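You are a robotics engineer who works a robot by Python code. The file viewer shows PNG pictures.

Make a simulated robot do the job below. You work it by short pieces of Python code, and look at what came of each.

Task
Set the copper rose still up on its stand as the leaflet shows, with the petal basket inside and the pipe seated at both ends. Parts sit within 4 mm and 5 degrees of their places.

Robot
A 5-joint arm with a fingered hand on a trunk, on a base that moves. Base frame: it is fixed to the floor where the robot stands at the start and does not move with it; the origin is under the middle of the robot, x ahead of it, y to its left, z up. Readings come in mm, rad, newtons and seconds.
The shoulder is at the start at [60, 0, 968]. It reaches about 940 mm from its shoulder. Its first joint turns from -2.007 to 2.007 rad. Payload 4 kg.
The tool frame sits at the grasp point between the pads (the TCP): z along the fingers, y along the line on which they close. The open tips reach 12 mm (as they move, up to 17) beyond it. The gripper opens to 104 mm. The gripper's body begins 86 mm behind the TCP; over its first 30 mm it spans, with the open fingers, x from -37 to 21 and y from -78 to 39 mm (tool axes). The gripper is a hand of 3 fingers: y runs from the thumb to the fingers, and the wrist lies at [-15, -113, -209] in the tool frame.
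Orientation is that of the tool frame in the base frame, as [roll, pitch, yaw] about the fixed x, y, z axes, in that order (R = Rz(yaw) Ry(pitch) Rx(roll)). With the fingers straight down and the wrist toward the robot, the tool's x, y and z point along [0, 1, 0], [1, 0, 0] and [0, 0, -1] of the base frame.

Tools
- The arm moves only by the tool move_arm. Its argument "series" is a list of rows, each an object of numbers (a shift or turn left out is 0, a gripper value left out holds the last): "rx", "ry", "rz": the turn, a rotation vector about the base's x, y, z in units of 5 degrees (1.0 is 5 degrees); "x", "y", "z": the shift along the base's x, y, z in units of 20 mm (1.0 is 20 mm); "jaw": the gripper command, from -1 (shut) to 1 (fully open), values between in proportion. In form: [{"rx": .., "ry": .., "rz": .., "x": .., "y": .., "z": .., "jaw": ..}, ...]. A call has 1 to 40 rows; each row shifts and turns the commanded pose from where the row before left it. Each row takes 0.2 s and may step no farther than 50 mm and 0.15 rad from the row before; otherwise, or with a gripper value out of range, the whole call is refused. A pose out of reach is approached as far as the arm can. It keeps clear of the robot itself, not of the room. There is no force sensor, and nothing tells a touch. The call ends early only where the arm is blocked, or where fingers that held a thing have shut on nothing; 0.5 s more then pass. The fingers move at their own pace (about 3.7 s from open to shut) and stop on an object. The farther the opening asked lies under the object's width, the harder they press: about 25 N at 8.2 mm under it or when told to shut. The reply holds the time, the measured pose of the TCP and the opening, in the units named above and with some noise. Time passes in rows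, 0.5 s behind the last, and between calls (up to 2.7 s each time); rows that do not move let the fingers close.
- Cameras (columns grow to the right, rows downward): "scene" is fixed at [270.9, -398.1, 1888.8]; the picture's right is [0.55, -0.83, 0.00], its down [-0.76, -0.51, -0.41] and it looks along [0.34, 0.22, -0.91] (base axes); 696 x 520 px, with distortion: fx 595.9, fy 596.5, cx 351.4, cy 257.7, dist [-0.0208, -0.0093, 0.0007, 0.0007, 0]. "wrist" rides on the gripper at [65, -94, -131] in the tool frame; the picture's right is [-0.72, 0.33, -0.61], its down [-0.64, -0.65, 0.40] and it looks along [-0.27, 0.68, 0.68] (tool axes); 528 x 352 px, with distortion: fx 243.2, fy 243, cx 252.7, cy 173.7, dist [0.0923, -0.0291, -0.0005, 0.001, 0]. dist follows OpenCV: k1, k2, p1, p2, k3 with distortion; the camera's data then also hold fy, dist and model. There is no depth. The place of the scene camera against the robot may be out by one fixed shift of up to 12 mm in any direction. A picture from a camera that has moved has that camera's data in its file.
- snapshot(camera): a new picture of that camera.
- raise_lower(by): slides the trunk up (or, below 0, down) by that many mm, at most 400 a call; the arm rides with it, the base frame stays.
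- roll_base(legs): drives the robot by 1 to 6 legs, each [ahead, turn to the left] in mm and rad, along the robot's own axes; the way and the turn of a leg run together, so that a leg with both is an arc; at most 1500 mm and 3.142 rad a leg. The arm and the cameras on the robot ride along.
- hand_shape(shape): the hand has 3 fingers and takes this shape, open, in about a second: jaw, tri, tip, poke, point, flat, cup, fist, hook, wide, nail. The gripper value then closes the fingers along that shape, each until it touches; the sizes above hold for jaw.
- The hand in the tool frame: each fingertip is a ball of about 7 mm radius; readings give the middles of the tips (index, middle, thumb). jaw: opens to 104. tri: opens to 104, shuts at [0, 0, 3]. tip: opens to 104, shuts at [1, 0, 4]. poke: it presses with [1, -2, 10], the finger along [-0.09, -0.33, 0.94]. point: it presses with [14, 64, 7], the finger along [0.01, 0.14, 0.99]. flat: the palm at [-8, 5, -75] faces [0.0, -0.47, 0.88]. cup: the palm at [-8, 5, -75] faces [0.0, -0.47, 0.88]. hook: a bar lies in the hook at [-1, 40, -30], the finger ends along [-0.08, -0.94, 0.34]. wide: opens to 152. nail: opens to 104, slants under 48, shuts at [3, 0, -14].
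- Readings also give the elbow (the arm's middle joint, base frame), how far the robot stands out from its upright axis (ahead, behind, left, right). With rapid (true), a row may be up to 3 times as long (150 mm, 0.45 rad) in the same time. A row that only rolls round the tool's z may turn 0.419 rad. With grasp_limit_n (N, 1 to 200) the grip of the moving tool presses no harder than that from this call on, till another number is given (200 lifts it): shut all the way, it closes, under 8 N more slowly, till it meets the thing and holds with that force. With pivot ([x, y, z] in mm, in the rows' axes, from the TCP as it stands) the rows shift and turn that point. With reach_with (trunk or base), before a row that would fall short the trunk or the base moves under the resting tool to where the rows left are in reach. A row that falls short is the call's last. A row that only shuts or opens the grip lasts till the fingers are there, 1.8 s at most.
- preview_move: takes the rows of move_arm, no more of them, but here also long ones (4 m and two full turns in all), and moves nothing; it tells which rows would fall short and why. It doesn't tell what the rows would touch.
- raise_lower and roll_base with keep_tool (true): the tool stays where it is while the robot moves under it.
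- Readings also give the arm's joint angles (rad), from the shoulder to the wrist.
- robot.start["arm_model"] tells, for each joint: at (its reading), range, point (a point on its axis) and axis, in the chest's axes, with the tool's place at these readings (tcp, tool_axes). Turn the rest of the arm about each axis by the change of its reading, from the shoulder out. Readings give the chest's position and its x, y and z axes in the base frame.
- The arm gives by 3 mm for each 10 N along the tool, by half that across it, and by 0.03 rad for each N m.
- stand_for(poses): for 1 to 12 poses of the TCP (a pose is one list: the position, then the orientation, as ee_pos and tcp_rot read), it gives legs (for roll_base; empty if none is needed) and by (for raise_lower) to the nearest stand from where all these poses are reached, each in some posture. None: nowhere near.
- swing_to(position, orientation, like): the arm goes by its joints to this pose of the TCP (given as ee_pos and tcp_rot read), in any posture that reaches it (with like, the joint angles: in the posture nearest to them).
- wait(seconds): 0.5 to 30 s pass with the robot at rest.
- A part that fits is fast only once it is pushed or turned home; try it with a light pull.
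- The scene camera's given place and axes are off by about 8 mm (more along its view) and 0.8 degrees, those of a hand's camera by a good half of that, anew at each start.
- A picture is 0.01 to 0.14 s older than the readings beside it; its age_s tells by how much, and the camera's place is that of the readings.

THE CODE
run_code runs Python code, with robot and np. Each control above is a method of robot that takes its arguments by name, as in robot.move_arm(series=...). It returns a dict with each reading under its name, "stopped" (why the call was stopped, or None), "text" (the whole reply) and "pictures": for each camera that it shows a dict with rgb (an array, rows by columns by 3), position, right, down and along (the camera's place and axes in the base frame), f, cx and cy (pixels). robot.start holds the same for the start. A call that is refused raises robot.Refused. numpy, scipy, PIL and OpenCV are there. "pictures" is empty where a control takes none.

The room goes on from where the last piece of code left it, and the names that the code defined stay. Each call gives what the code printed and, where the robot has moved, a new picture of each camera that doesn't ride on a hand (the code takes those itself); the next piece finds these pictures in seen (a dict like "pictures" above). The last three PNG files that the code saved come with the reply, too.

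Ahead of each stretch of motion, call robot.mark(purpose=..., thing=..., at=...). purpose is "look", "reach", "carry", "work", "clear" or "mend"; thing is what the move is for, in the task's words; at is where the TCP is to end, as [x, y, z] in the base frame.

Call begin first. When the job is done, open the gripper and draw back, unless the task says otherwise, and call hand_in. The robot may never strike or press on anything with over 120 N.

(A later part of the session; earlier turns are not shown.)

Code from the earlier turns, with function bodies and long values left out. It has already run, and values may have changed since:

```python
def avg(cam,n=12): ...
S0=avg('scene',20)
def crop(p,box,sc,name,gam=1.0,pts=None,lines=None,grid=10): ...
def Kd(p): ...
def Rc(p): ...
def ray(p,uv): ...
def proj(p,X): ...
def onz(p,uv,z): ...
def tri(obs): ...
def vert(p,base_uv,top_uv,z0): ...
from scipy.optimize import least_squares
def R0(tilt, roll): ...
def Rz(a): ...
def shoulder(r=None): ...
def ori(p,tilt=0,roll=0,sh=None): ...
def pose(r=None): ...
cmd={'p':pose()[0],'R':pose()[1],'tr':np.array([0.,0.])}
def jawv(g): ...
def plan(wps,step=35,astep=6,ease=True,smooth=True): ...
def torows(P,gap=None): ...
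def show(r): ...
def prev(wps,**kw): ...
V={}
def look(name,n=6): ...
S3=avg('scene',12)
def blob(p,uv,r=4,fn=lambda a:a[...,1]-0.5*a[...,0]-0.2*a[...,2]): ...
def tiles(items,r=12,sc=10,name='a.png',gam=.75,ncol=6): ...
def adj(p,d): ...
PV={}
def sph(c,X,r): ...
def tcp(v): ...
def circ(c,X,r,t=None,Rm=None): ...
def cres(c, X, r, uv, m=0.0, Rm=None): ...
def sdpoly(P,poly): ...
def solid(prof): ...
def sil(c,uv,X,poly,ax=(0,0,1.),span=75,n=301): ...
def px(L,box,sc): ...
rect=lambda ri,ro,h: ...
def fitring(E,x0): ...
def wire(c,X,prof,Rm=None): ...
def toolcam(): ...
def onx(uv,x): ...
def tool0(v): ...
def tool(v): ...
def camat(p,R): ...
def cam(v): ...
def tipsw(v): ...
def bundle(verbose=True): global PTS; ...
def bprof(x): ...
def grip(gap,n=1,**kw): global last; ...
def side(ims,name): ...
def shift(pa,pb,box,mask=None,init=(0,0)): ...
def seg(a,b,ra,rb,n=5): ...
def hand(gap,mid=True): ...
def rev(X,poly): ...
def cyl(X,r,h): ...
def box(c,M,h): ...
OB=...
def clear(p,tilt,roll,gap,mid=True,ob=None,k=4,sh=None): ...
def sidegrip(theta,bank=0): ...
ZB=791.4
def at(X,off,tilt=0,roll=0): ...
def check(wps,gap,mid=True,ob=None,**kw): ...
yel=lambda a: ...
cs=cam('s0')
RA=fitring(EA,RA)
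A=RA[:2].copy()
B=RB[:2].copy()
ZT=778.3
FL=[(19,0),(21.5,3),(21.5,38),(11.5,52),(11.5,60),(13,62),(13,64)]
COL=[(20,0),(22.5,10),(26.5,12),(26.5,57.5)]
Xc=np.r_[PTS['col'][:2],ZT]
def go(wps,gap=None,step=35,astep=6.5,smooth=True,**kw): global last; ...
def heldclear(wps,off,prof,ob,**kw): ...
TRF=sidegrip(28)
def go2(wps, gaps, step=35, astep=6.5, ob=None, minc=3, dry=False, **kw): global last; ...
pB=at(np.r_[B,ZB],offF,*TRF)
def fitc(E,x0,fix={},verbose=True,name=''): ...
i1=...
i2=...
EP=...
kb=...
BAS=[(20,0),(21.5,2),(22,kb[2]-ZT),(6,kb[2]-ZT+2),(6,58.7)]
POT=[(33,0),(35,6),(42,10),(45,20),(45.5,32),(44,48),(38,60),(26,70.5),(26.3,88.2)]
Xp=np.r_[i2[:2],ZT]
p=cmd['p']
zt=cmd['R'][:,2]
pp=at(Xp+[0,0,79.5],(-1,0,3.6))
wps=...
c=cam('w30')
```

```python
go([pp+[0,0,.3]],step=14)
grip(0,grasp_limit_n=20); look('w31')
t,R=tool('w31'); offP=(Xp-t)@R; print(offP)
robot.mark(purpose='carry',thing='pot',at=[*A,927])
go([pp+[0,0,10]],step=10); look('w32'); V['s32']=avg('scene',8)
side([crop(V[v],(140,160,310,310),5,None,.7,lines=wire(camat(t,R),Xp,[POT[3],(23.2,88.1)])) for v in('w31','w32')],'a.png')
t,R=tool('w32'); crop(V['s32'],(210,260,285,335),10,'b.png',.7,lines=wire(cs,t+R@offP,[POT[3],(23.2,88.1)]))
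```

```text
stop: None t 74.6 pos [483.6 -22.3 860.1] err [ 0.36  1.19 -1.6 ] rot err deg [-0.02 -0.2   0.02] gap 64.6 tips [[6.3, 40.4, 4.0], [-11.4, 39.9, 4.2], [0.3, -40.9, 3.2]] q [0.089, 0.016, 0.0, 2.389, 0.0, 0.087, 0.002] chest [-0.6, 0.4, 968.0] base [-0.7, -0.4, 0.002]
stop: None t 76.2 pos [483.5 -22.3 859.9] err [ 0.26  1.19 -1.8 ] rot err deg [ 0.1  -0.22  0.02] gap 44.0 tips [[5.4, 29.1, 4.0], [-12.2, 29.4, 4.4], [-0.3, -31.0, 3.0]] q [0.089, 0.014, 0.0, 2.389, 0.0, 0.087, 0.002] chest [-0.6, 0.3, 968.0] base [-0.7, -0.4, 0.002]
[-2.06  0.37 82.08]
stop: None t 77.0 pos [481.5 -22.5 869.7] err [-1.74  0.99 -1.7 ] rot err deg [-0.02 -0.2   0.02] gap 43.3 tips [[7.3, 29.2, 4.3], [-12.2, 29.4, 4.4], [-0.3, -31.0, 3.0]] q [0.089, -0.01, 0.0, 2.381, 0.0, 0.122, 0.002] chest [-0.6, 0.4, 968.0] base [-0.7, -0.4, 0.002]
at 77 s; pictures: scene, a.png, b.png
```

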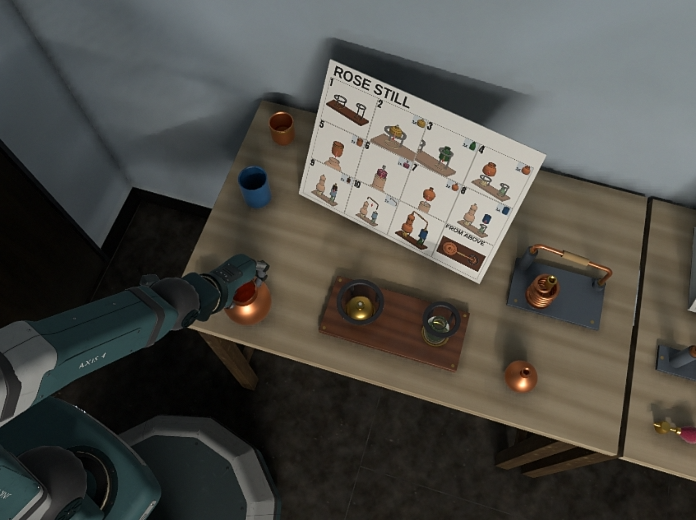

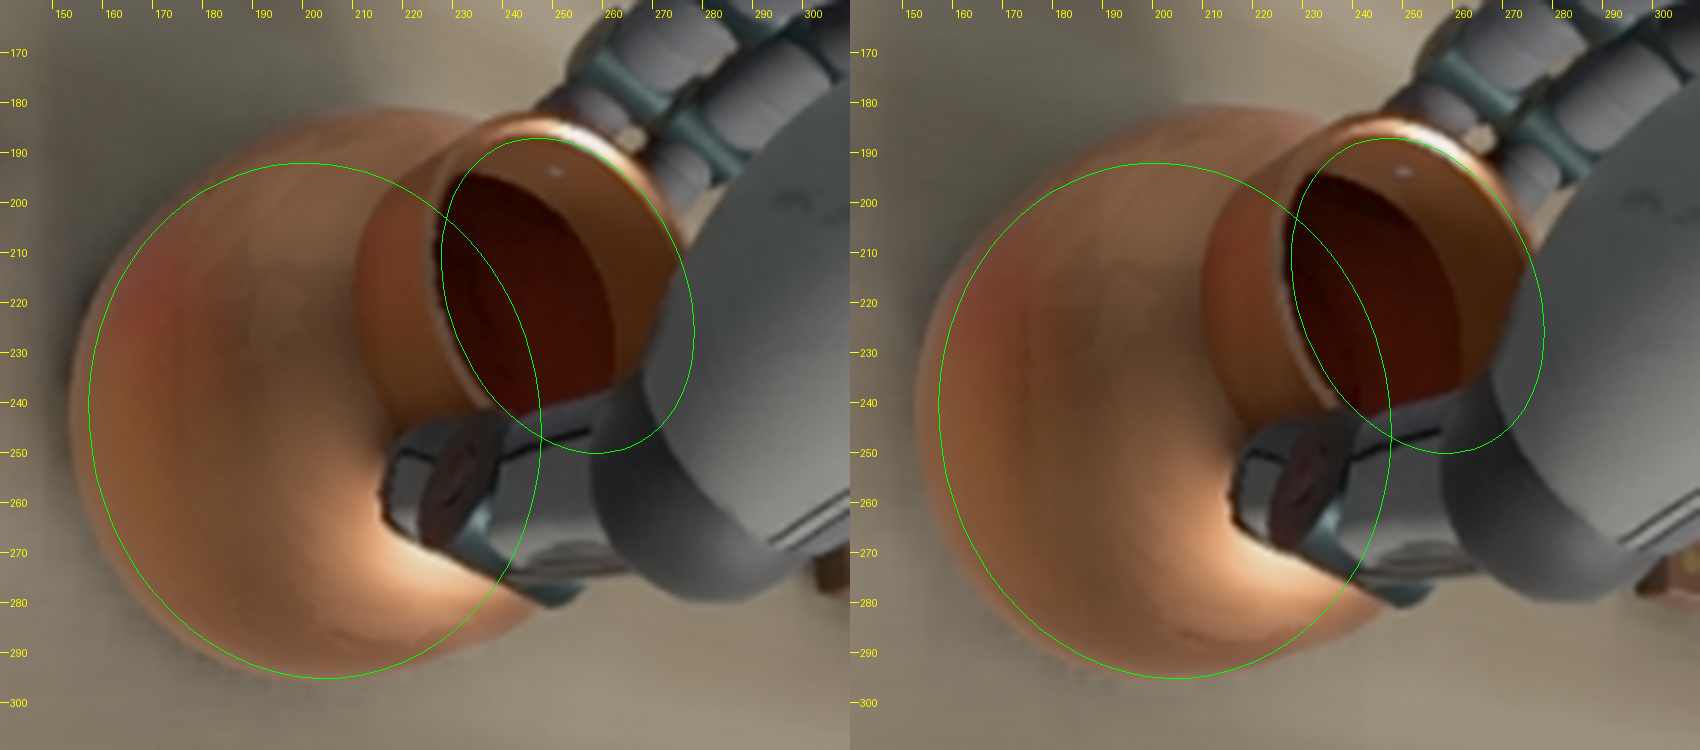

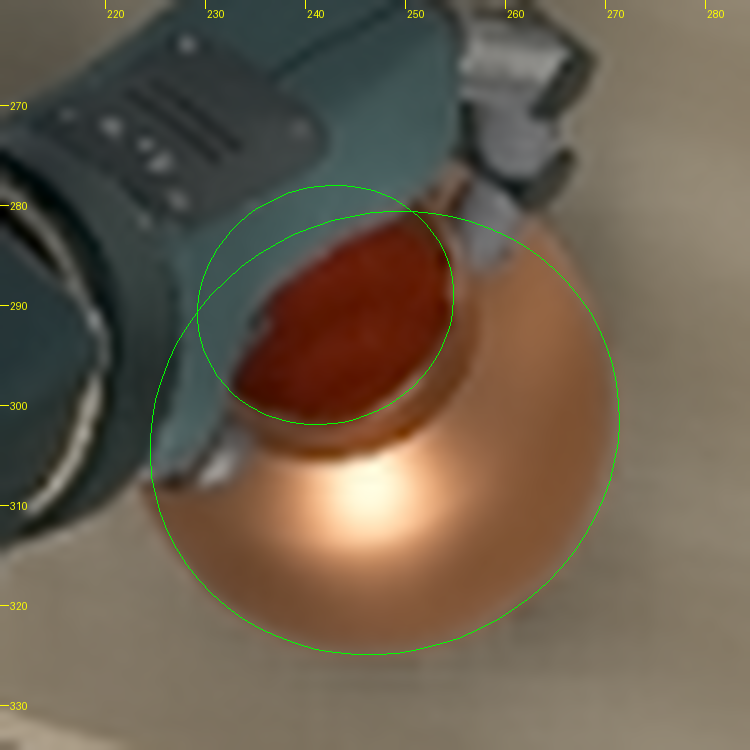

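```python
offP=np.array([-.9,.6,82.1]); pA=at(np.r_[A,RA[2]],offP)
wps=[pp+[5,-8,60],(540,-120,950),pA+[-3,6,20],pA+[0,0,7]]
ob2={k:v for k,v in OB.items() if k not in('table','pot')}
h=heldclear(wps,offP,POT,ob2); print(h); assert h[0][0][0]>5
go(wps,step=28); look('w33'); V['s33']=avg('scene',8)
t,R=tool('w33'); X=t+R@offP; print(X-RA[:3]); print(shift(V['w32'],V['w33'],(205,190,245,240)))
c=cam('w33'); crop(V['w33'],(100,150,310,330),6,'a.png',.7,lines=wire(c,X,[POT[3],(23.2,88.1)])+[circ(c,RA[:3],44)])
crop(V['s33'],(320,255,400,335),10,'b.png',.7,lines=wire(cs,np.r_[A,X[2]],[POT[3],(23.2,88.1)]))
```

```text
[((7.9, [589.0, -210.0, 938.0]), 'ringA'), ((11.4, [589.0, -210.0, 938.0]), 'leg0'), ((11.4, [589.0, -210.0, 938.0]), 'leg1'), ((25.0, [483.0, -24.0, 875.0]), 'basket')]
stop: None t 79.6 pos [ 587.2 -211.   936.5] err [-1.32 -0.96 -1.87] rot err deg [-0.02  0.11  0.  ] gap 43.2 tips [[7.3, 29.2, 4.3], [-12.2, 29.4, 4.4], [-0.3, -31.0, 3.0]] q [0.407, 0.269, 0.0, 1.808, 0.0, 0.421, -0.002] chest [-0.4, 0.2, 968.0] base [-0.7, -0.4, 0.002]
[-0.81 -0.53  5.55]
(array([-0.22,  0.28,  0.73,  2.67]), np.float64(7.065153540700326))
at 80 s; pictures: scene, a.png, b.png
```

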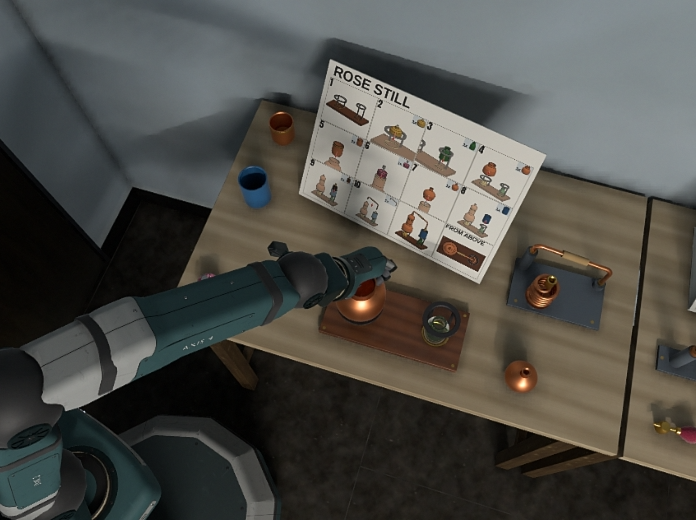

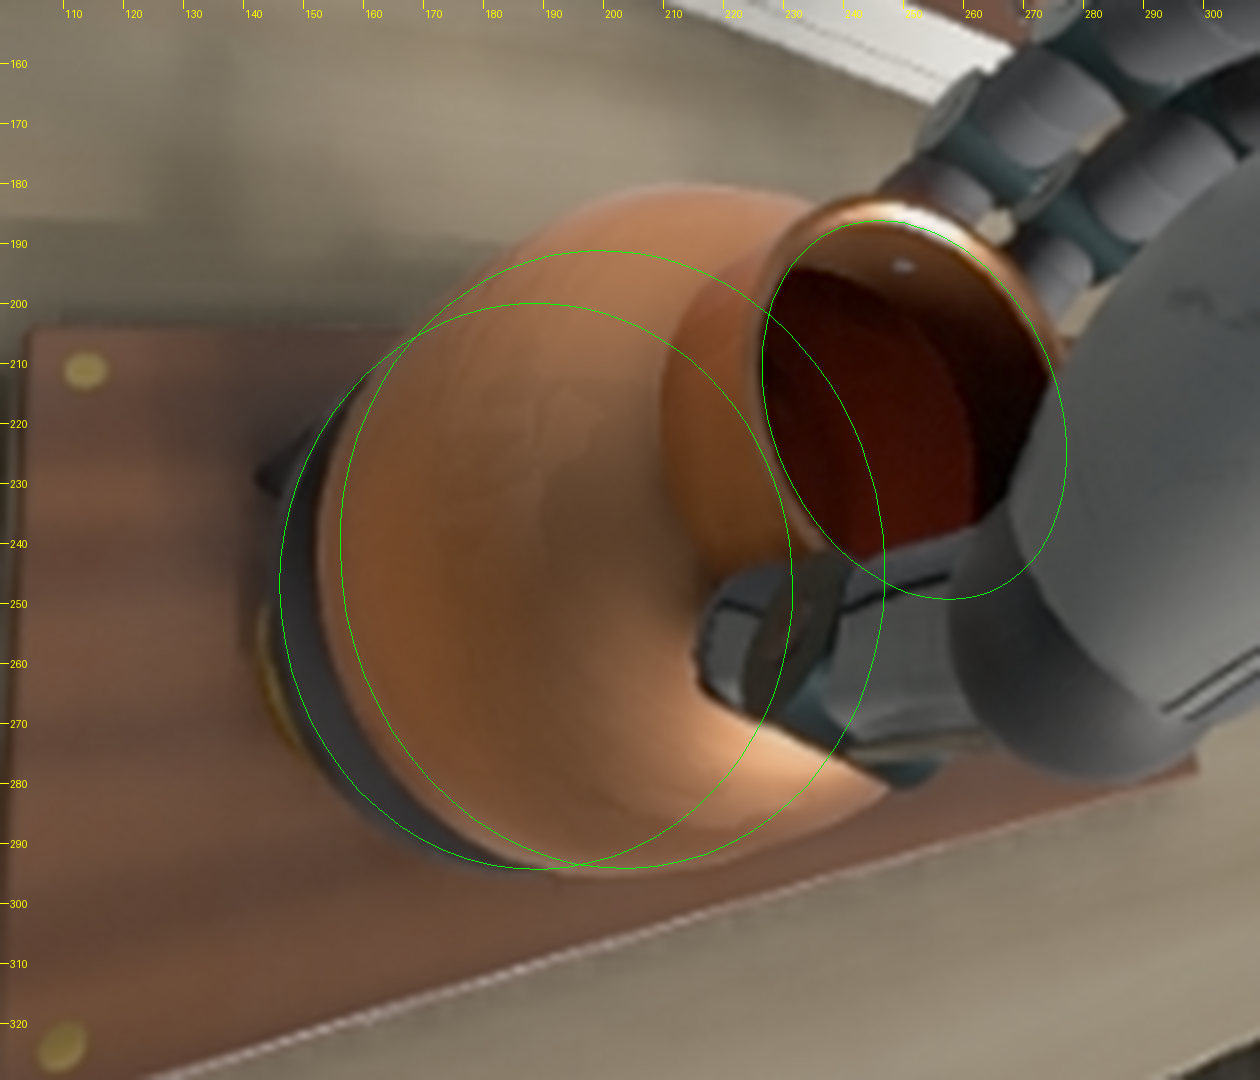

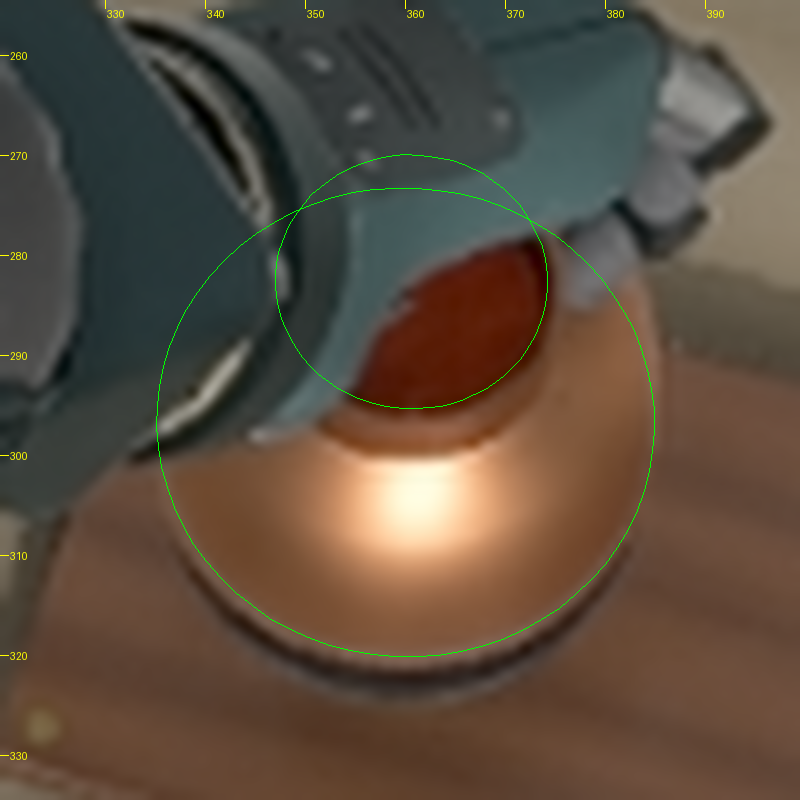

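```python
def zerr(v): 
    return ((tcp(v)[0]+pose(V[v]['read'])[0])/2-V[v]['cmd']['p'])
go([pA+[.5,.3,-6.5]],step=4.5); look('w34'); print(zerr('w34'),shift(V['w33'],V['w34'],(205,190,245,240)))
t,R=tool('w34'); X=t+R@offP; print(X-RA[:3])
```

```text
stop: None t 81.0 pos [ 588.7 -211.5  923.7] err [-0.32 -1.76 -1.17] rot err deg [-0.02  0.11  0.07] gap 43.2 tips [[7.3, 29.2, 4.3], [-12.2, 29.4, 4.4], [-0.3, -31.0, 3.0]] q [0.405, 0.286, 0.0, 1.824, 0.0, 0.386, -0.002] chest [-0.4, 0.2, 968.0] base [-0.7, -0.4, 0.002]
[-0.79 -0.83 -0.16] (array([-0.1 ,  0.03,  0.99,  0.13]), np.float64(1.3044383236204877))
[-0.11 -0.37 -6.81]
at 81 s; pictures: scene
```

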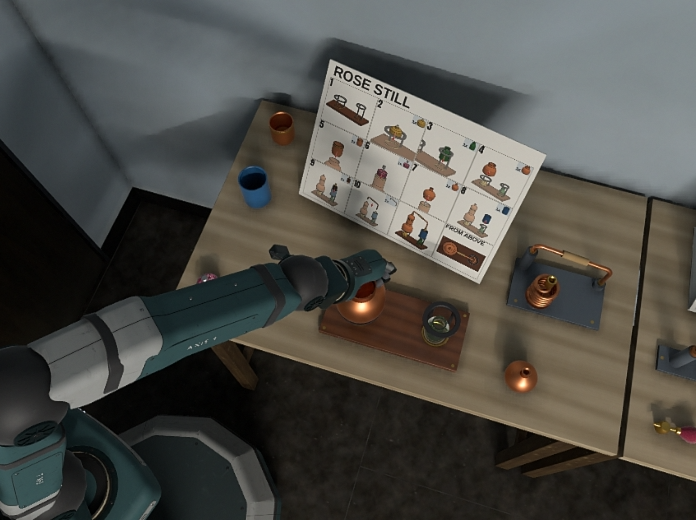

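```python
go([pA+[.5,.3,-9.5]],step=3); look('w35'); print(zerr('w35'),shift(V['w33'],V['w35'],(205,190,245,240)))
t,R=tool('w35'); X=t+R@offP; print(X-RA[:3])
for v in('w33','w34','w35'): print([blob(V[v],proj(cam(v),PTS[k]),6) for k in('BL','FL')])
```

```text
stop: None t 81.5 pos [ 588.8 -211.2  922.5] err [-0.22 -1.46  0.63] rot err deg [-0.04 -0.08  0.01] gap 43.2 tips [[7.3, 29.2, 4.3], [-12.2, 29.4, 4.4], [-0.3, -31.0, 3.0]] q [0.405, 0.284, 0.0, 1.831, 0.0, 0.377, -0.002] chest [-0.7, 0.3, 968.1] base [-0.7, -0.4, 0.002]
[-1.08 -1.14  1.52] (array([ 0.16, -0.25,  0.97,  0.1 ]), np.float64(1.5326794632943956))
[-0.11 -0.62 -8.68]
[array([113.68, 211.31]), array([110.04, 324.55])]
[array([117.24, 208.73]), array([113.76, 326.22])]
[array([117.37, 207.65]), array([114.16, 325.26])]
at 82 s; pictures: scene
```

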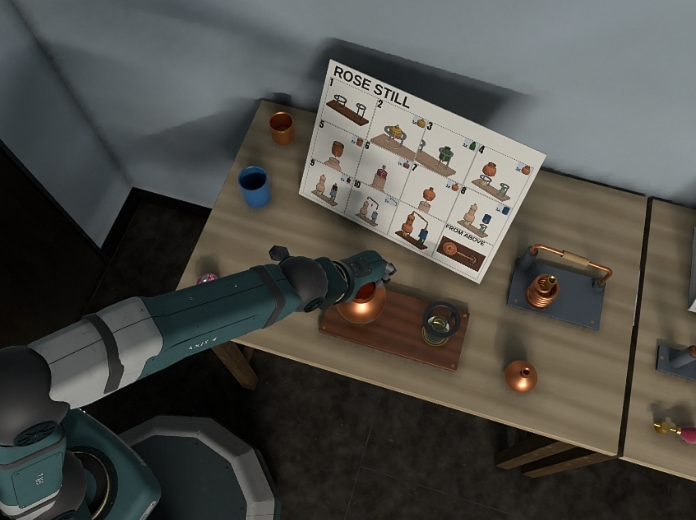

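```python
robot.mark(purpose='clear',thing='pot',at=[*A,960])
grip(67)
XpA=np.r_[A,RA[2]-7]; OB['pot']=rev(XpA,solid(POT))
go([pA+[0,0,28]],step=18); look('w36')
c=cam('w36'); crop(V['w36'],(120,170,290,320),7,'a.png',.7,lines=wire(c,XpA,[(26,70.5),(23.2,88.1)]))
print('column moved?',shift(S0,avg('scene',4),(266,108,296,140)))
pc=at(Xc+[0,0,42],(-1,0,3.6)); print(pc)
prev([(660,-60,965),(790,120,925),pc+[0,0,42],pc])
```

```text
stop: None t 82.7 pos [ 587.  -210.   921.3] err [-2.02 -0.26 -0.57] rot err deg [-0.19 -0.02  0.07] gap 67.2 tips [[6.5, 40.5, 4.0], [-11.1, 40.7, 3.9], [-0.4, -42.5, 3.9]] q [0.405, 0.288, 0.0, 1.831, 0.0, 0.377, -0.002] chest [-0.6, 0.3, 968.0] base [-0.7, -0.4, 0.002]
stop: None t 84.0 pos [ 587.7 -210.   958.4] err [-0.82  0.04 -0.97] rot err deg [-0.24 -0.12  0.12] gap 67.1 tips [[6.5, 40.5, 4.0], [-11.1, 40.7, 3.9], [-0.1, -40.7, 3.0]] q [0.407, 0.243, 0.0, 1.778, 0.0, 0.473, -0.003] chest [-0.7, 0.4, 968.0] base [-0.7, -0.4, 0.002]
column moved? (array([0.02, 0.02, 0.95, 0.22]), np.float64(3.9532477963963486))
[843.96 155.37 823.9 ]
17 every row is in reach
fingertips at the last pose, as now bent (base frame): [[883.0, 168.0, 818.0], [886.0, 151.0, 818.0], [804.0, 148.0, 819.0]]
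at 84 s; pictures: scene, a.png
```

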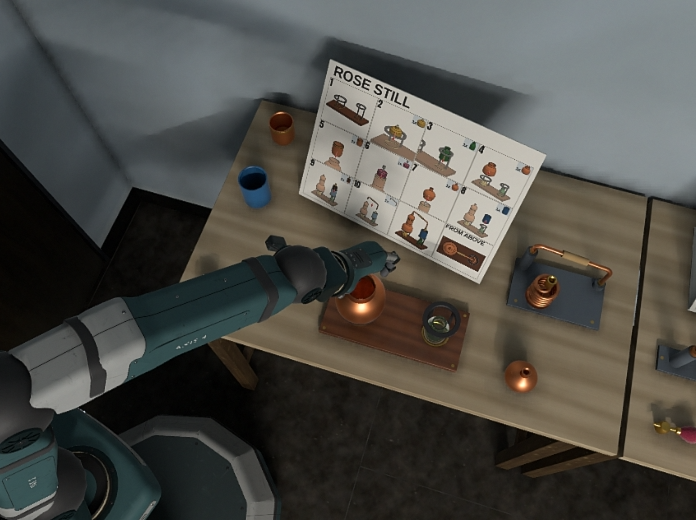

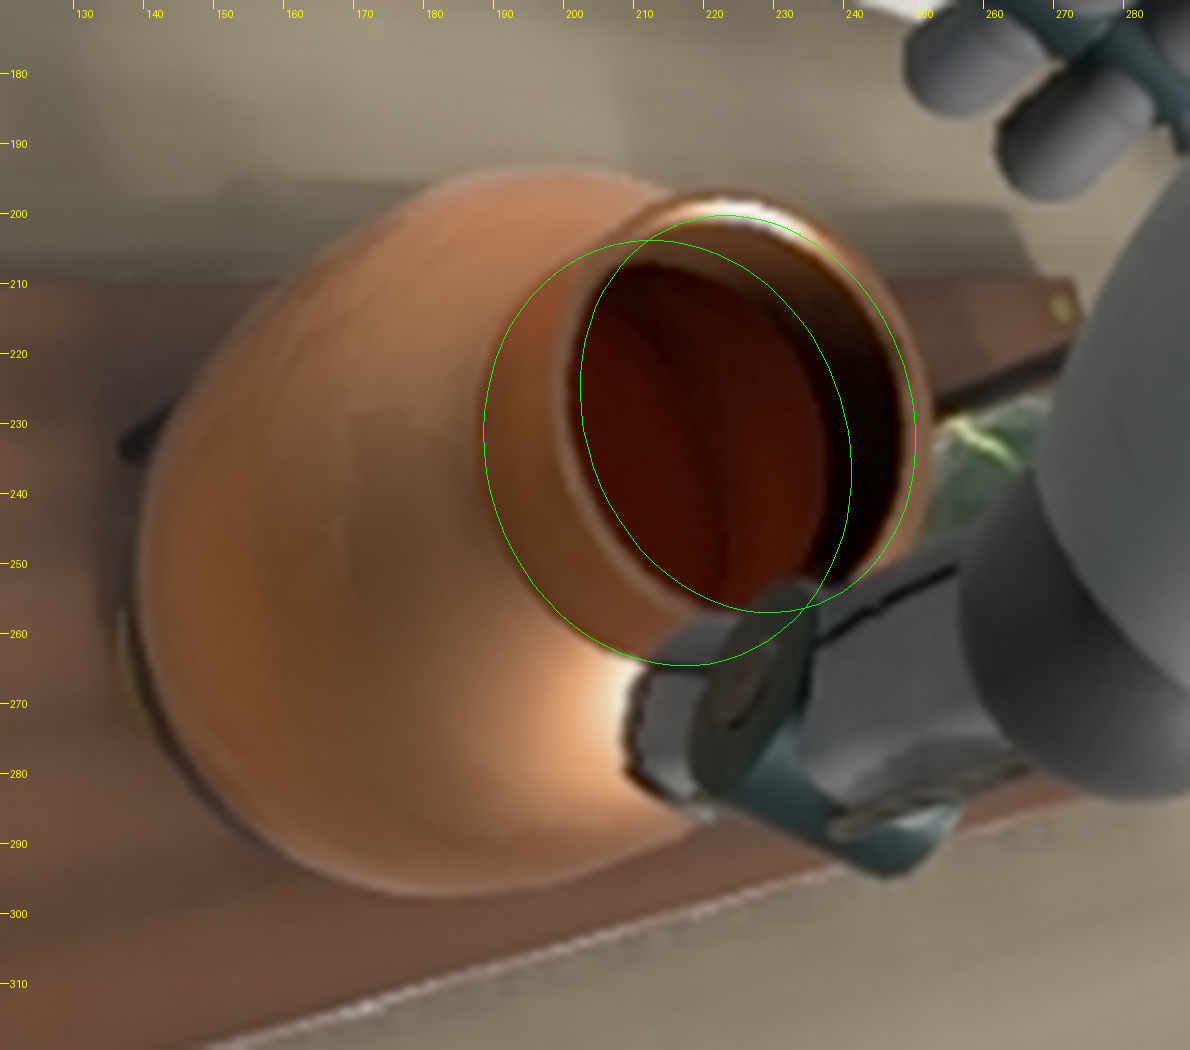

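```python
robot.mark(purpose='reach',thing='column',at=list(pc))
go2([(650,-60,960),(780,125,915),pc+[0,0,40]],lambda i,q:67,step=36,minc=8); look('w37'); V['s37']=avg('scene',10)
c=cam('w37'); crop(V['w37'],(160,170,290,300),9,'a.png',.7,lines=wire(c,Xc,COL))
crop(V['s37'],(325,255,395,330),12,'b.png',.7,lines=wire(cs,XpA,[(23.2,88.1)]))
```

```text
15 [((20.6, 'index', 'col'), 14, 67), ((21.6, 'middle', 'pot'), 0, 67), ((26.9, 'index', 'col'), 13, 67), ((35.0, 'middle', 'pot'), 1, 67)]
stop: None t 87.4 pos [844.9 155.  863.5] err [ 0.94 -0.37 -0.4 ] rot err deg [ 0.13 -0.07 -0.03] gap 67.1 tips [[6.5, 40.5, 4.0], [-11.1, 40.7, 3.9], [-0.1, -40.7, 3.0]] q [-0.175, 1.204, 0.0, 0.421, 0.0, 0.871, 0.002] chest [-0.5, 0.4, 968.0] base [-0.7, -0.4, 0.002]
at 87 s; pictures: scene, a.png, b.png
```

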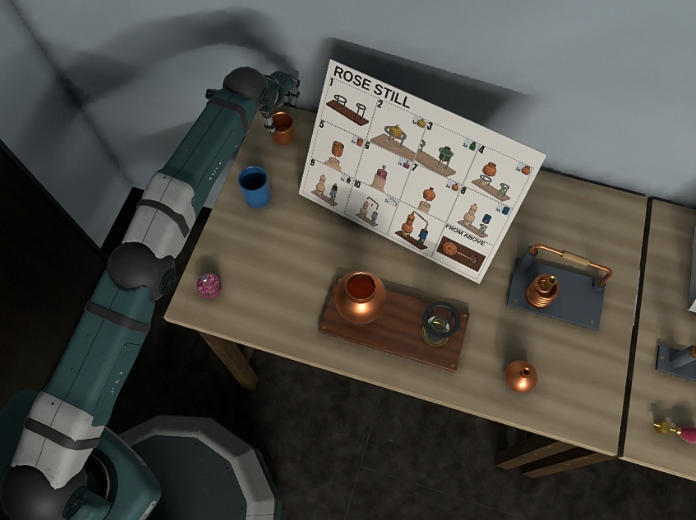

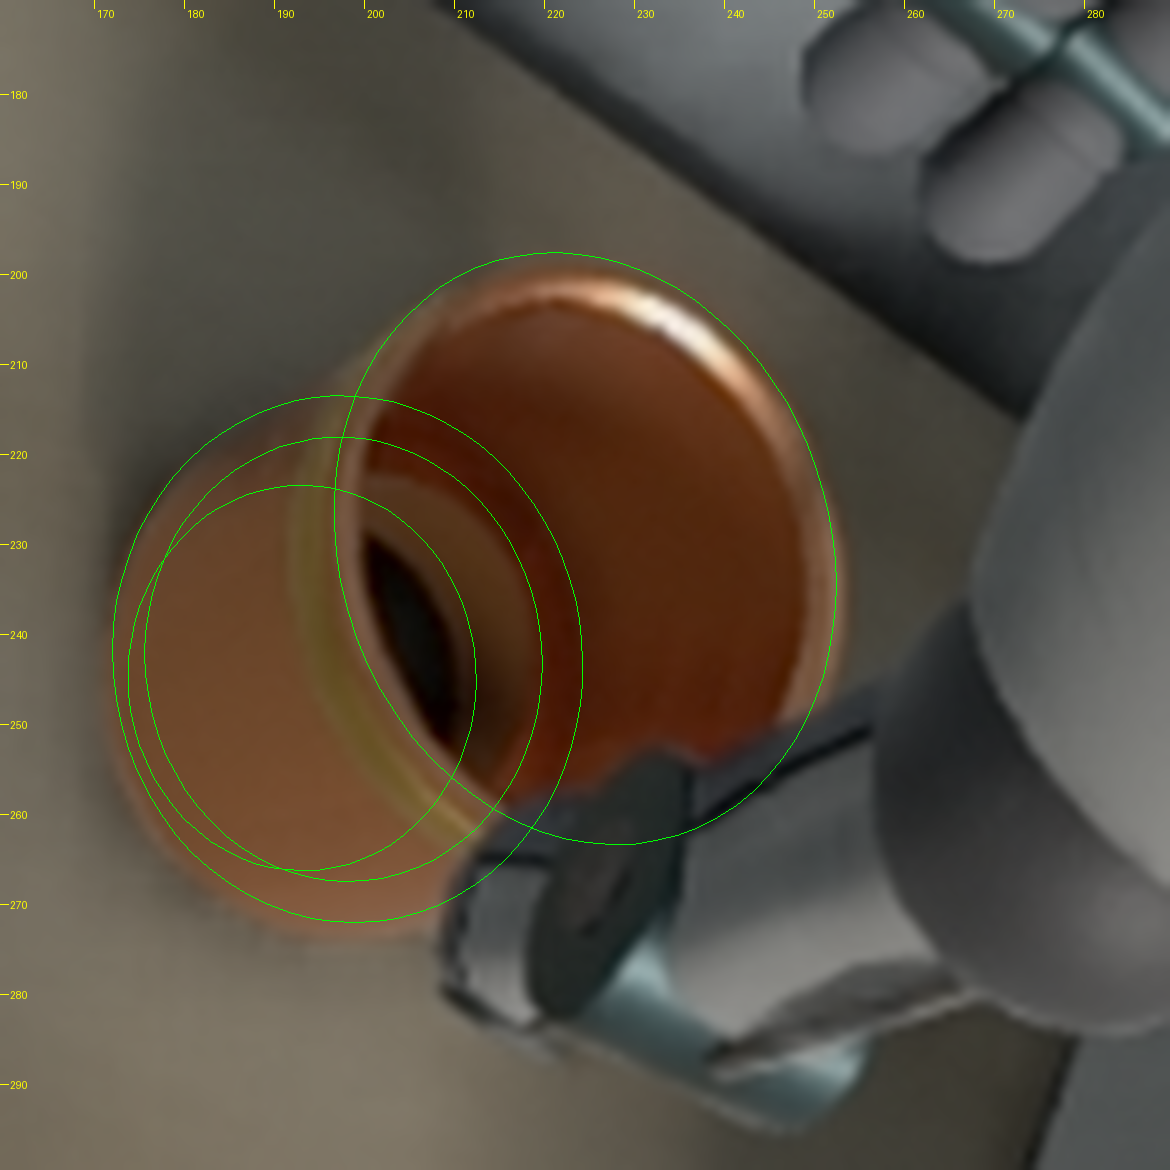

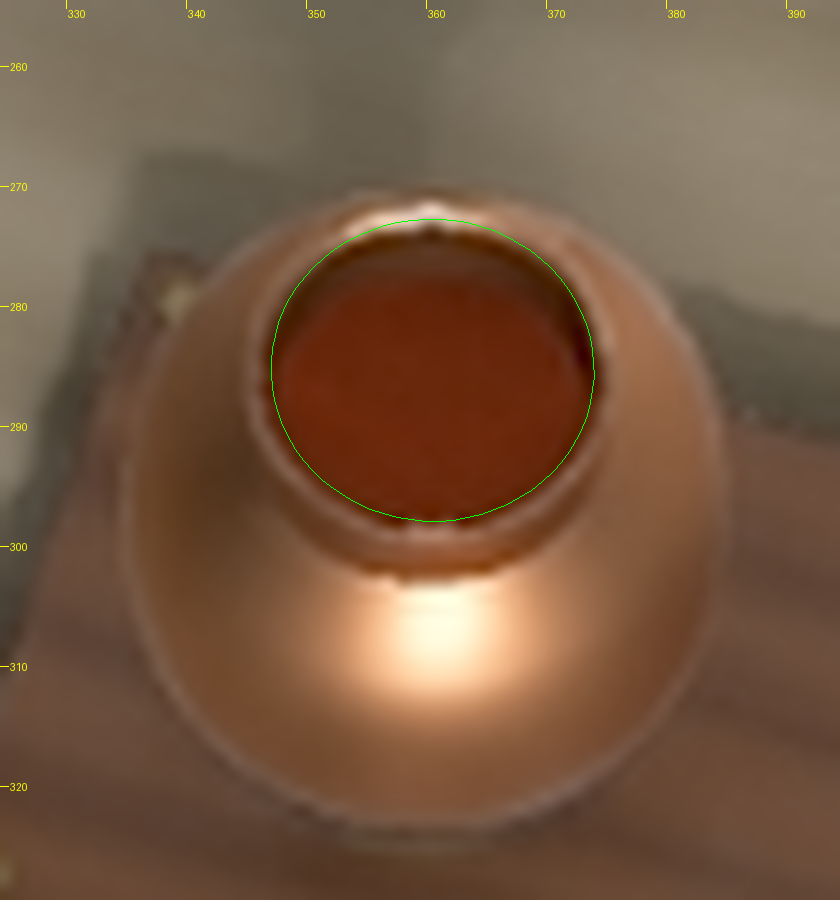

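```python
def refine(v,keys,r=6):
    # correct a view's pose on the board's screws
    ob_={k:blob(V[v],proj(cam(v),PTS[k]),r) for k in keys}
    def f(d):
        PV[v]=d; return np.r_[d/[.7,.7,.7,.1,.1,.1],np.concatenate([(proj(cam(v),PTS[k])-ob_[k])/.3 for k in keys])]
    s=least_squares(f,np.zeros(6)); f(s.x); print(v,'refined',s.x,s.fun[6:]*.3)
refine('w36',['BL','FL'])
PR=fitc({'w36':px([(730,217),(650,238),(590,305),(570,390),(595,505),(660,590),(830,272),(885,365),(903,450),(885,540)],(120,170),7),
 's0':px([(432,228),(320,270),(268,375),(320,485),(432,528),(545,485),(594,375),(545,272)],(325,255),12)},[*A,930,23],name='pot rim')
CR=fitc({'w37':px([(560,297),(470,322),(400,390),(362,500),(378,620),(430,730),(490,795),(680,350),(770,460),(808,590),(790,700)],(160,170),9),
 'w21':px([(915,262),(870,285),(857,330),(872,395),(905,440),(965,278),(1005,318)],(60,100),5),
 'w4':px([(620,92),(596,130),(620,210),(690,290),(765,335),(790,305),(765,215),(700,135)],(210,38),9),
 's0':px([(560,140),(480,168),(447,230),(490,295),(570,311),(645,275),(675,215),(640,158)],(225,100),10)},[844,154,836,24],name='col rim')
fitc({'w37':px([(380,474),(450,500),(500,565),(528,660),(515,750)],(160,170),9)},[0,0,795,23.5],{0:CR[0],1:CR[1],3:CR[3]},name='floor')
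fitc({'w37':px([(370,530),(420,580),(450,660),(455,730)],(160,170),9)},[0,0,790,14],{0:CR[0],1:CR[1]},name='hole')
fitc({'w37':px([(170,480),(120,570),(102,680),(140,820),(230,910),(340,940)],(160,170),9),'w21':px([(745,370),(726,430),(755,505),(830,550),(900,538)],(60,100),5)},[0,0,790,26],{0:CR[0],1:CR[1]},name='lower edge')
```

```text
w36 refined [-0.24 -0.26 -0.27 -0.02  0.02  0.03] [-0.08  0.19  0.08 -0.09]
pot rim [ 588.21 -211.14  927.98   23.26] rms px 0.34
col rim [841.36 154.05 837.67  23.16] rms px 0.49
floor [841.36 154.05 786.85  23.16] rms px 0.59
hole [841.36 154.05 771.61  22.96] rms px 0.20
lower edge [841.36 154.05 792.79  26.56] rms px 0.47
at 87 s; pictures: none, as the robot has not moved
```

```python
Xc=np.array([842.5,153.7,ZT]); COL=[(20,0),(22.5,4),(22.5,13),(26.5,13),(26.5,58)]
pc=at(Xc+[0,0,46],(-1,0,3.6))
go([pc+[-.4,0,.5]],step=14)
grip(0,grasp_limit_n=14); look('w38')
t,R=tool('w38'); offC=(Xc-t)@R; print(offC)
robot.mark(purpose='carry',thing='column',at=[*A,965])
go([pc+[-.4,0,10]],step=10); look('w39')
side([crop(V[v],(165,165,295,290),6,None,.6,lines=wire(camat(t,R),Xc,[COL[3],(23.3,58)])) for v in('w38','w39')],'a.png')
```

```text
stop: None t 88.6 pos [841.9 154.1 827.4] err [-0.02 -0.58 -1.  ] rot err deg [ 0.14 -0.13 -0.01] gap 67.1 tips [[6.5, 40.5, 4.0], [-11.1, 40.7, 3.9], [-0.1, -40.7, 3.0]] q [-0.175, 1.173, 0.0, 0.581, 0.0, 0.74, 0.002] chest [-0.6, 0.4, 968.0] base [-0.7, -0.4, 0.002]
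stop: None t 90.2 pos [842.  154.1 827.4] err [ 0.08 -0.58 -1.  ] rot err deg [ 0.25 -0.11 -0.01] gap 44.7 tips [[6.7, 28.6, 3.7], [-10.7, 28.7, 4.6], [-0.2, -32.1, 2.7]] q [-0.175, 1.175, 0.0, 0.579, 0.0, 0.74, 0.002] chest [-0.5, 0.4, 968.0] base [-0.7, -0.4, 0.002]
[-0.52  0.29 49.76]
stop: None t 90.8 pos [843.7 154.6 835.9] err [ 1.78 -0.08 -2.  ] rot err deg [ 0.25 -0.11 -0.01] gap 44.9 tips [[6.7, 28.6, 3.7], [-10.7, 28.7, 4.6], [-0.2, -32.1, 2.7]] q [-0.176, 1.189, 0.0, 0.527, 0.0, 0.778, 0.002] chest [-0.3, 0.5, 968.0] base [-0.7, -0.4, 0.002]
at 91 s; pictures: scene, a.png
```

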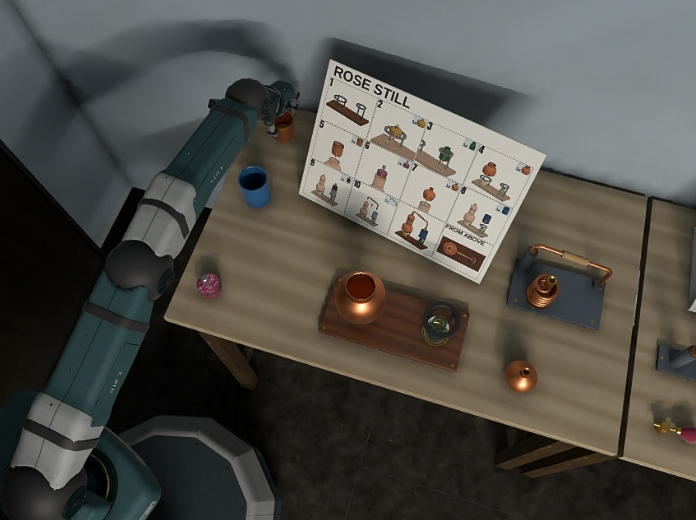

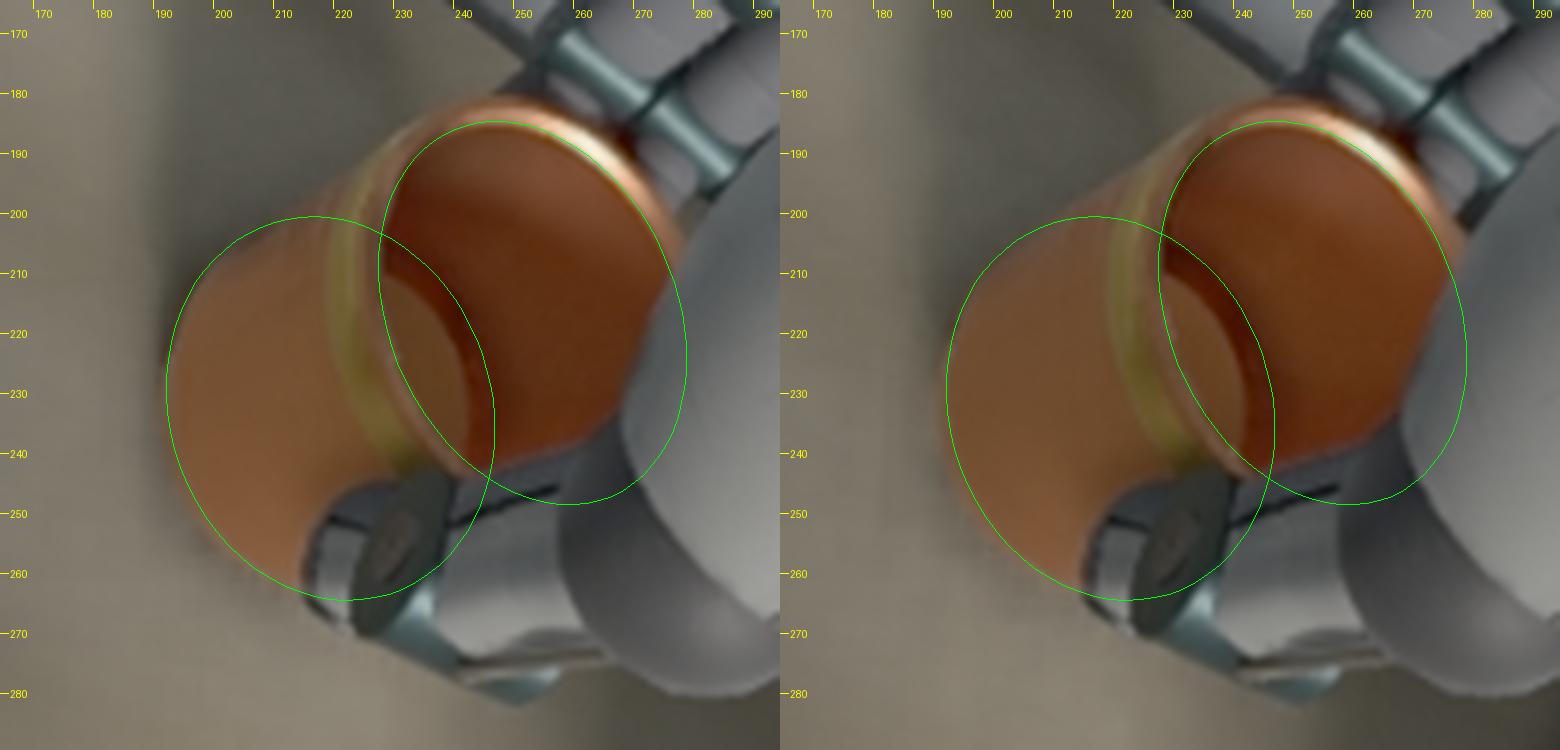

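```python
offC=np.array([-.7,-.2,49.8]); MP=np.array([588.4,-211.1,928.5]); XpA=MP-[0,0,88.1]; OB['pot']=rev(XpA,solid(POT)); OB.pop('col')
pA=at(MP,offC)
wps=[pc+[-6,-1,55],(760,112,950),(650,-80,1000),pA+[3,12,20],pA+[0,0,7]]
h=heldclear(wps,offC,COL,{k:v for k,v in OB.items() if k!='table'}); print(h); assert h[0][0][0]>5
check(wps,45)
go(wps,step=34); look('w40'); V['s40']=avg('scene',8); refine('w40',['BL','FL'])
t,R=tool('w40'); X=t+R@offC; print(X-MP); print(shift(V['w39'],V['w40'],(215,190,250,240)))
c=cam('w40'); crop(V['w40'],(150,165,295,300),8,'a.png',.7,lines=wire(c,X,[COL[3],(23.3,58)])+[circ(c,MP,26.5),circ(c,MP-[0,0,17.6],26)])
crop(V['s40'],(320,255,400,335),10,'b.png',.7,lines=wire(cs,np.r_[MP[:2],X[2]],[COL[3],(23.3,58)]))
```

```text
[((6.9, [589.0, -211.0, 985.0]), 'pot'), ((47.8, [764.0, 115.0, 948.0]), 'tub'), ((54.3, [764.0, 115.0, 948.0]), 'leaflet'), ((88.0, [589.0, -211.0, 985.0]), 'ringA')]
(45.9, 'index', 'pot') [589.0, -211.0, 985.0, 0.0, 0.0]
(53.0, 'index', 'table') [842.0, 155.0, 842.0, 0.0, 0.0]
(55.1, 'middle', 'pot') [590.0, -204.0, 995.0, 0.0, 0.0]
(59.4, 'middle', 'leaflet') [752.0, 104.0, 955.0, 0.0, 0.0]
(59.7, 'wrist', 'leaflet') [841.0, 155.0, 850.0, 0.0, 0.0]
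stop: None t 94.6 pos [ 589.7 -211.6  984.6] err [ 0.84 -1.06 -0.7 ] rot err deg [0.13 0.17 0.03] gap 44.9 tips [[6.7, 28.6, 3.7], [-10.7, 28.7, 4.6], [-0.2, -32.1, 2.7]] q [0.408, 0.227, 0.0, 1.719, 0.0, 0.55, -0.002] chest [-0.6, 0.4, 968.0] base [-0.7, -0.4, 0.002]
w40 refined [ 0.09 -0.53 -0.06 -0.04 -0.    0.02] [-0.02  0.11  0.08 -0.07]
[ 0.44 -1.48  6.58]
(array([-0.48,  4.63,  0.61,  9.02]), np.float64(13.41982499165117))
at 95 s; pictures: scene, a.png, b.png
```

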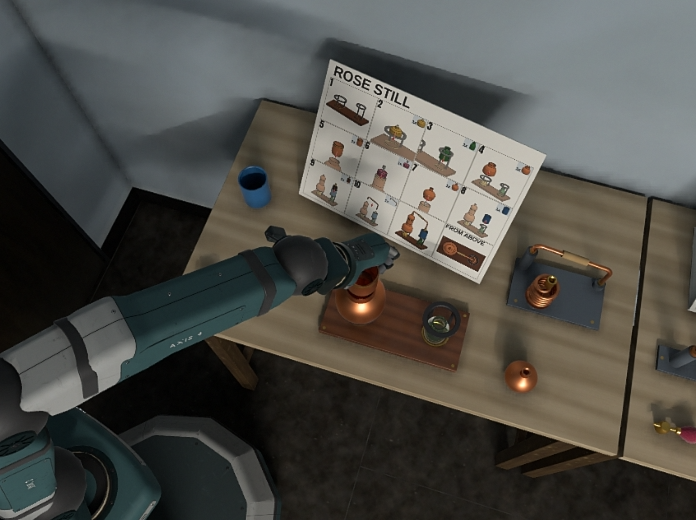

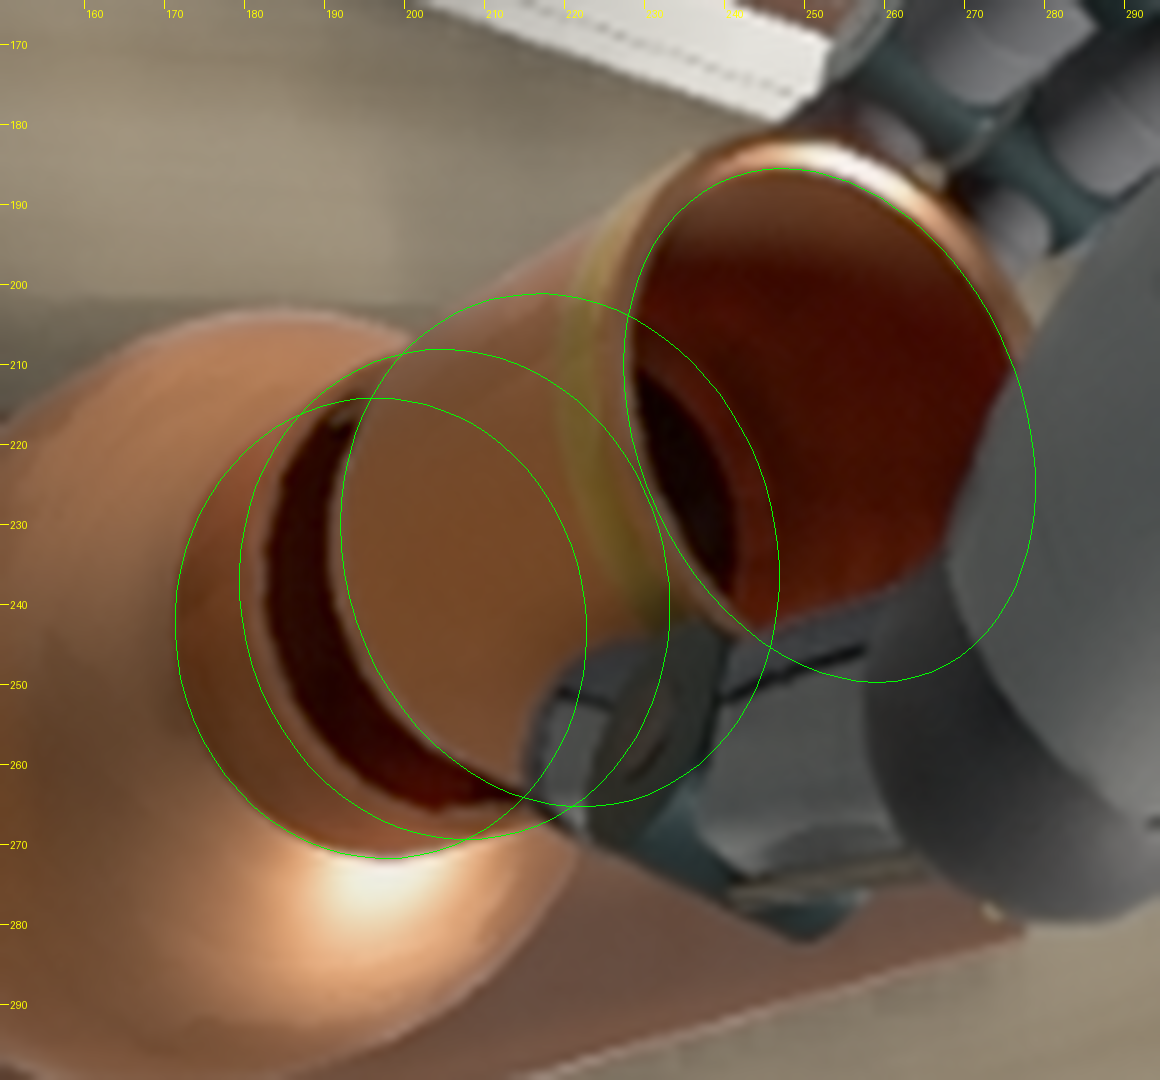

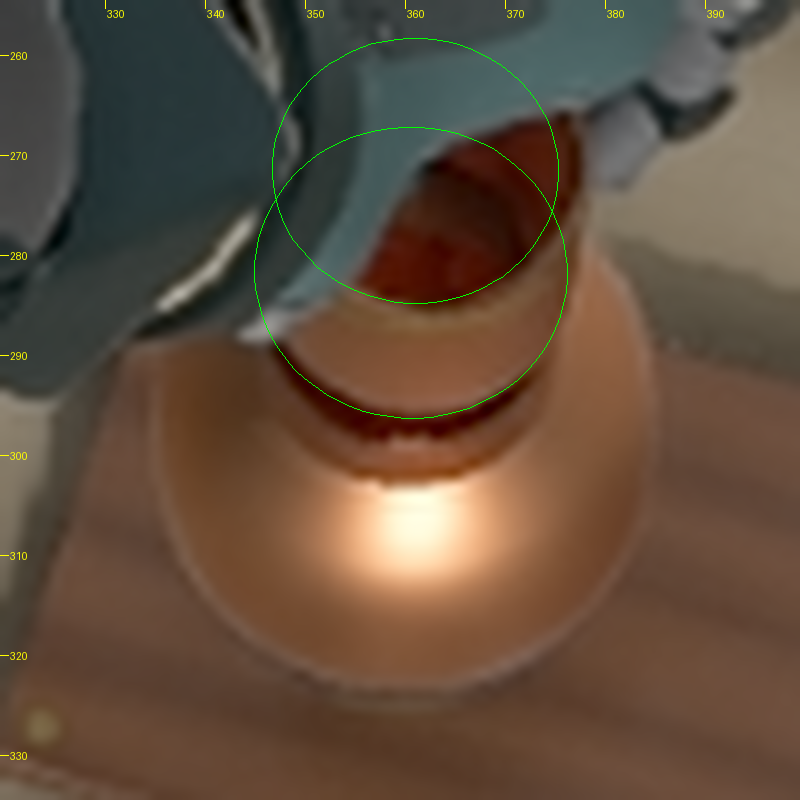

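```python
go([pA+[-.8,1.1,3],pA+[-.8,1.1,-12.5]],step=4.5); look('w41'); V['s41']=avg('scene',8); refine('w41',['BL','FL'])
t,R=tool('w41'); X=t+R@offC; print(X-MP,zerr('w41'))
c=cam('w41'); crop(V['w41'],(150,165,295,300),8,'a.png',.7,lines=wire(c,X,[(23.3,58)])+[circ(c,MP-[0,0,17.6],26)])
crop(V['s41'],(320,255,400,335),10,'b.png',.7,lines=wire(cs,np.r_[MP[:2],X[2]],[(23.3,58)]))
```

```text
stop: None t 96.1 pos [ 586.8 -209.3  966.4] err [-1.26  0.14  0.6 ] rot err deg [-0.01 -0.03  0.08] gap 44.9 tips [[6.1, 29.5, 4.3], [-10.7, 28.7, 4.6], [-0.2, -32.1, 2.7]] q [0.405, 0.237, 0.0, 1.765, 0.0, 0.494, 0.0] chest [-0.6, 0.4, 968.0] base [-0.7, -0.4, 0.002]
w41 refined [ 0.41 -0.01 -0.15 -0.   -0.02 -0.  ] [-0.02  0.1  -0.   -0.13]
[ -1.15   0.86 -12.2 ] [-1.17 -0.3   0.97]
at 96 s; pictures: scene, a.png, b.png
```

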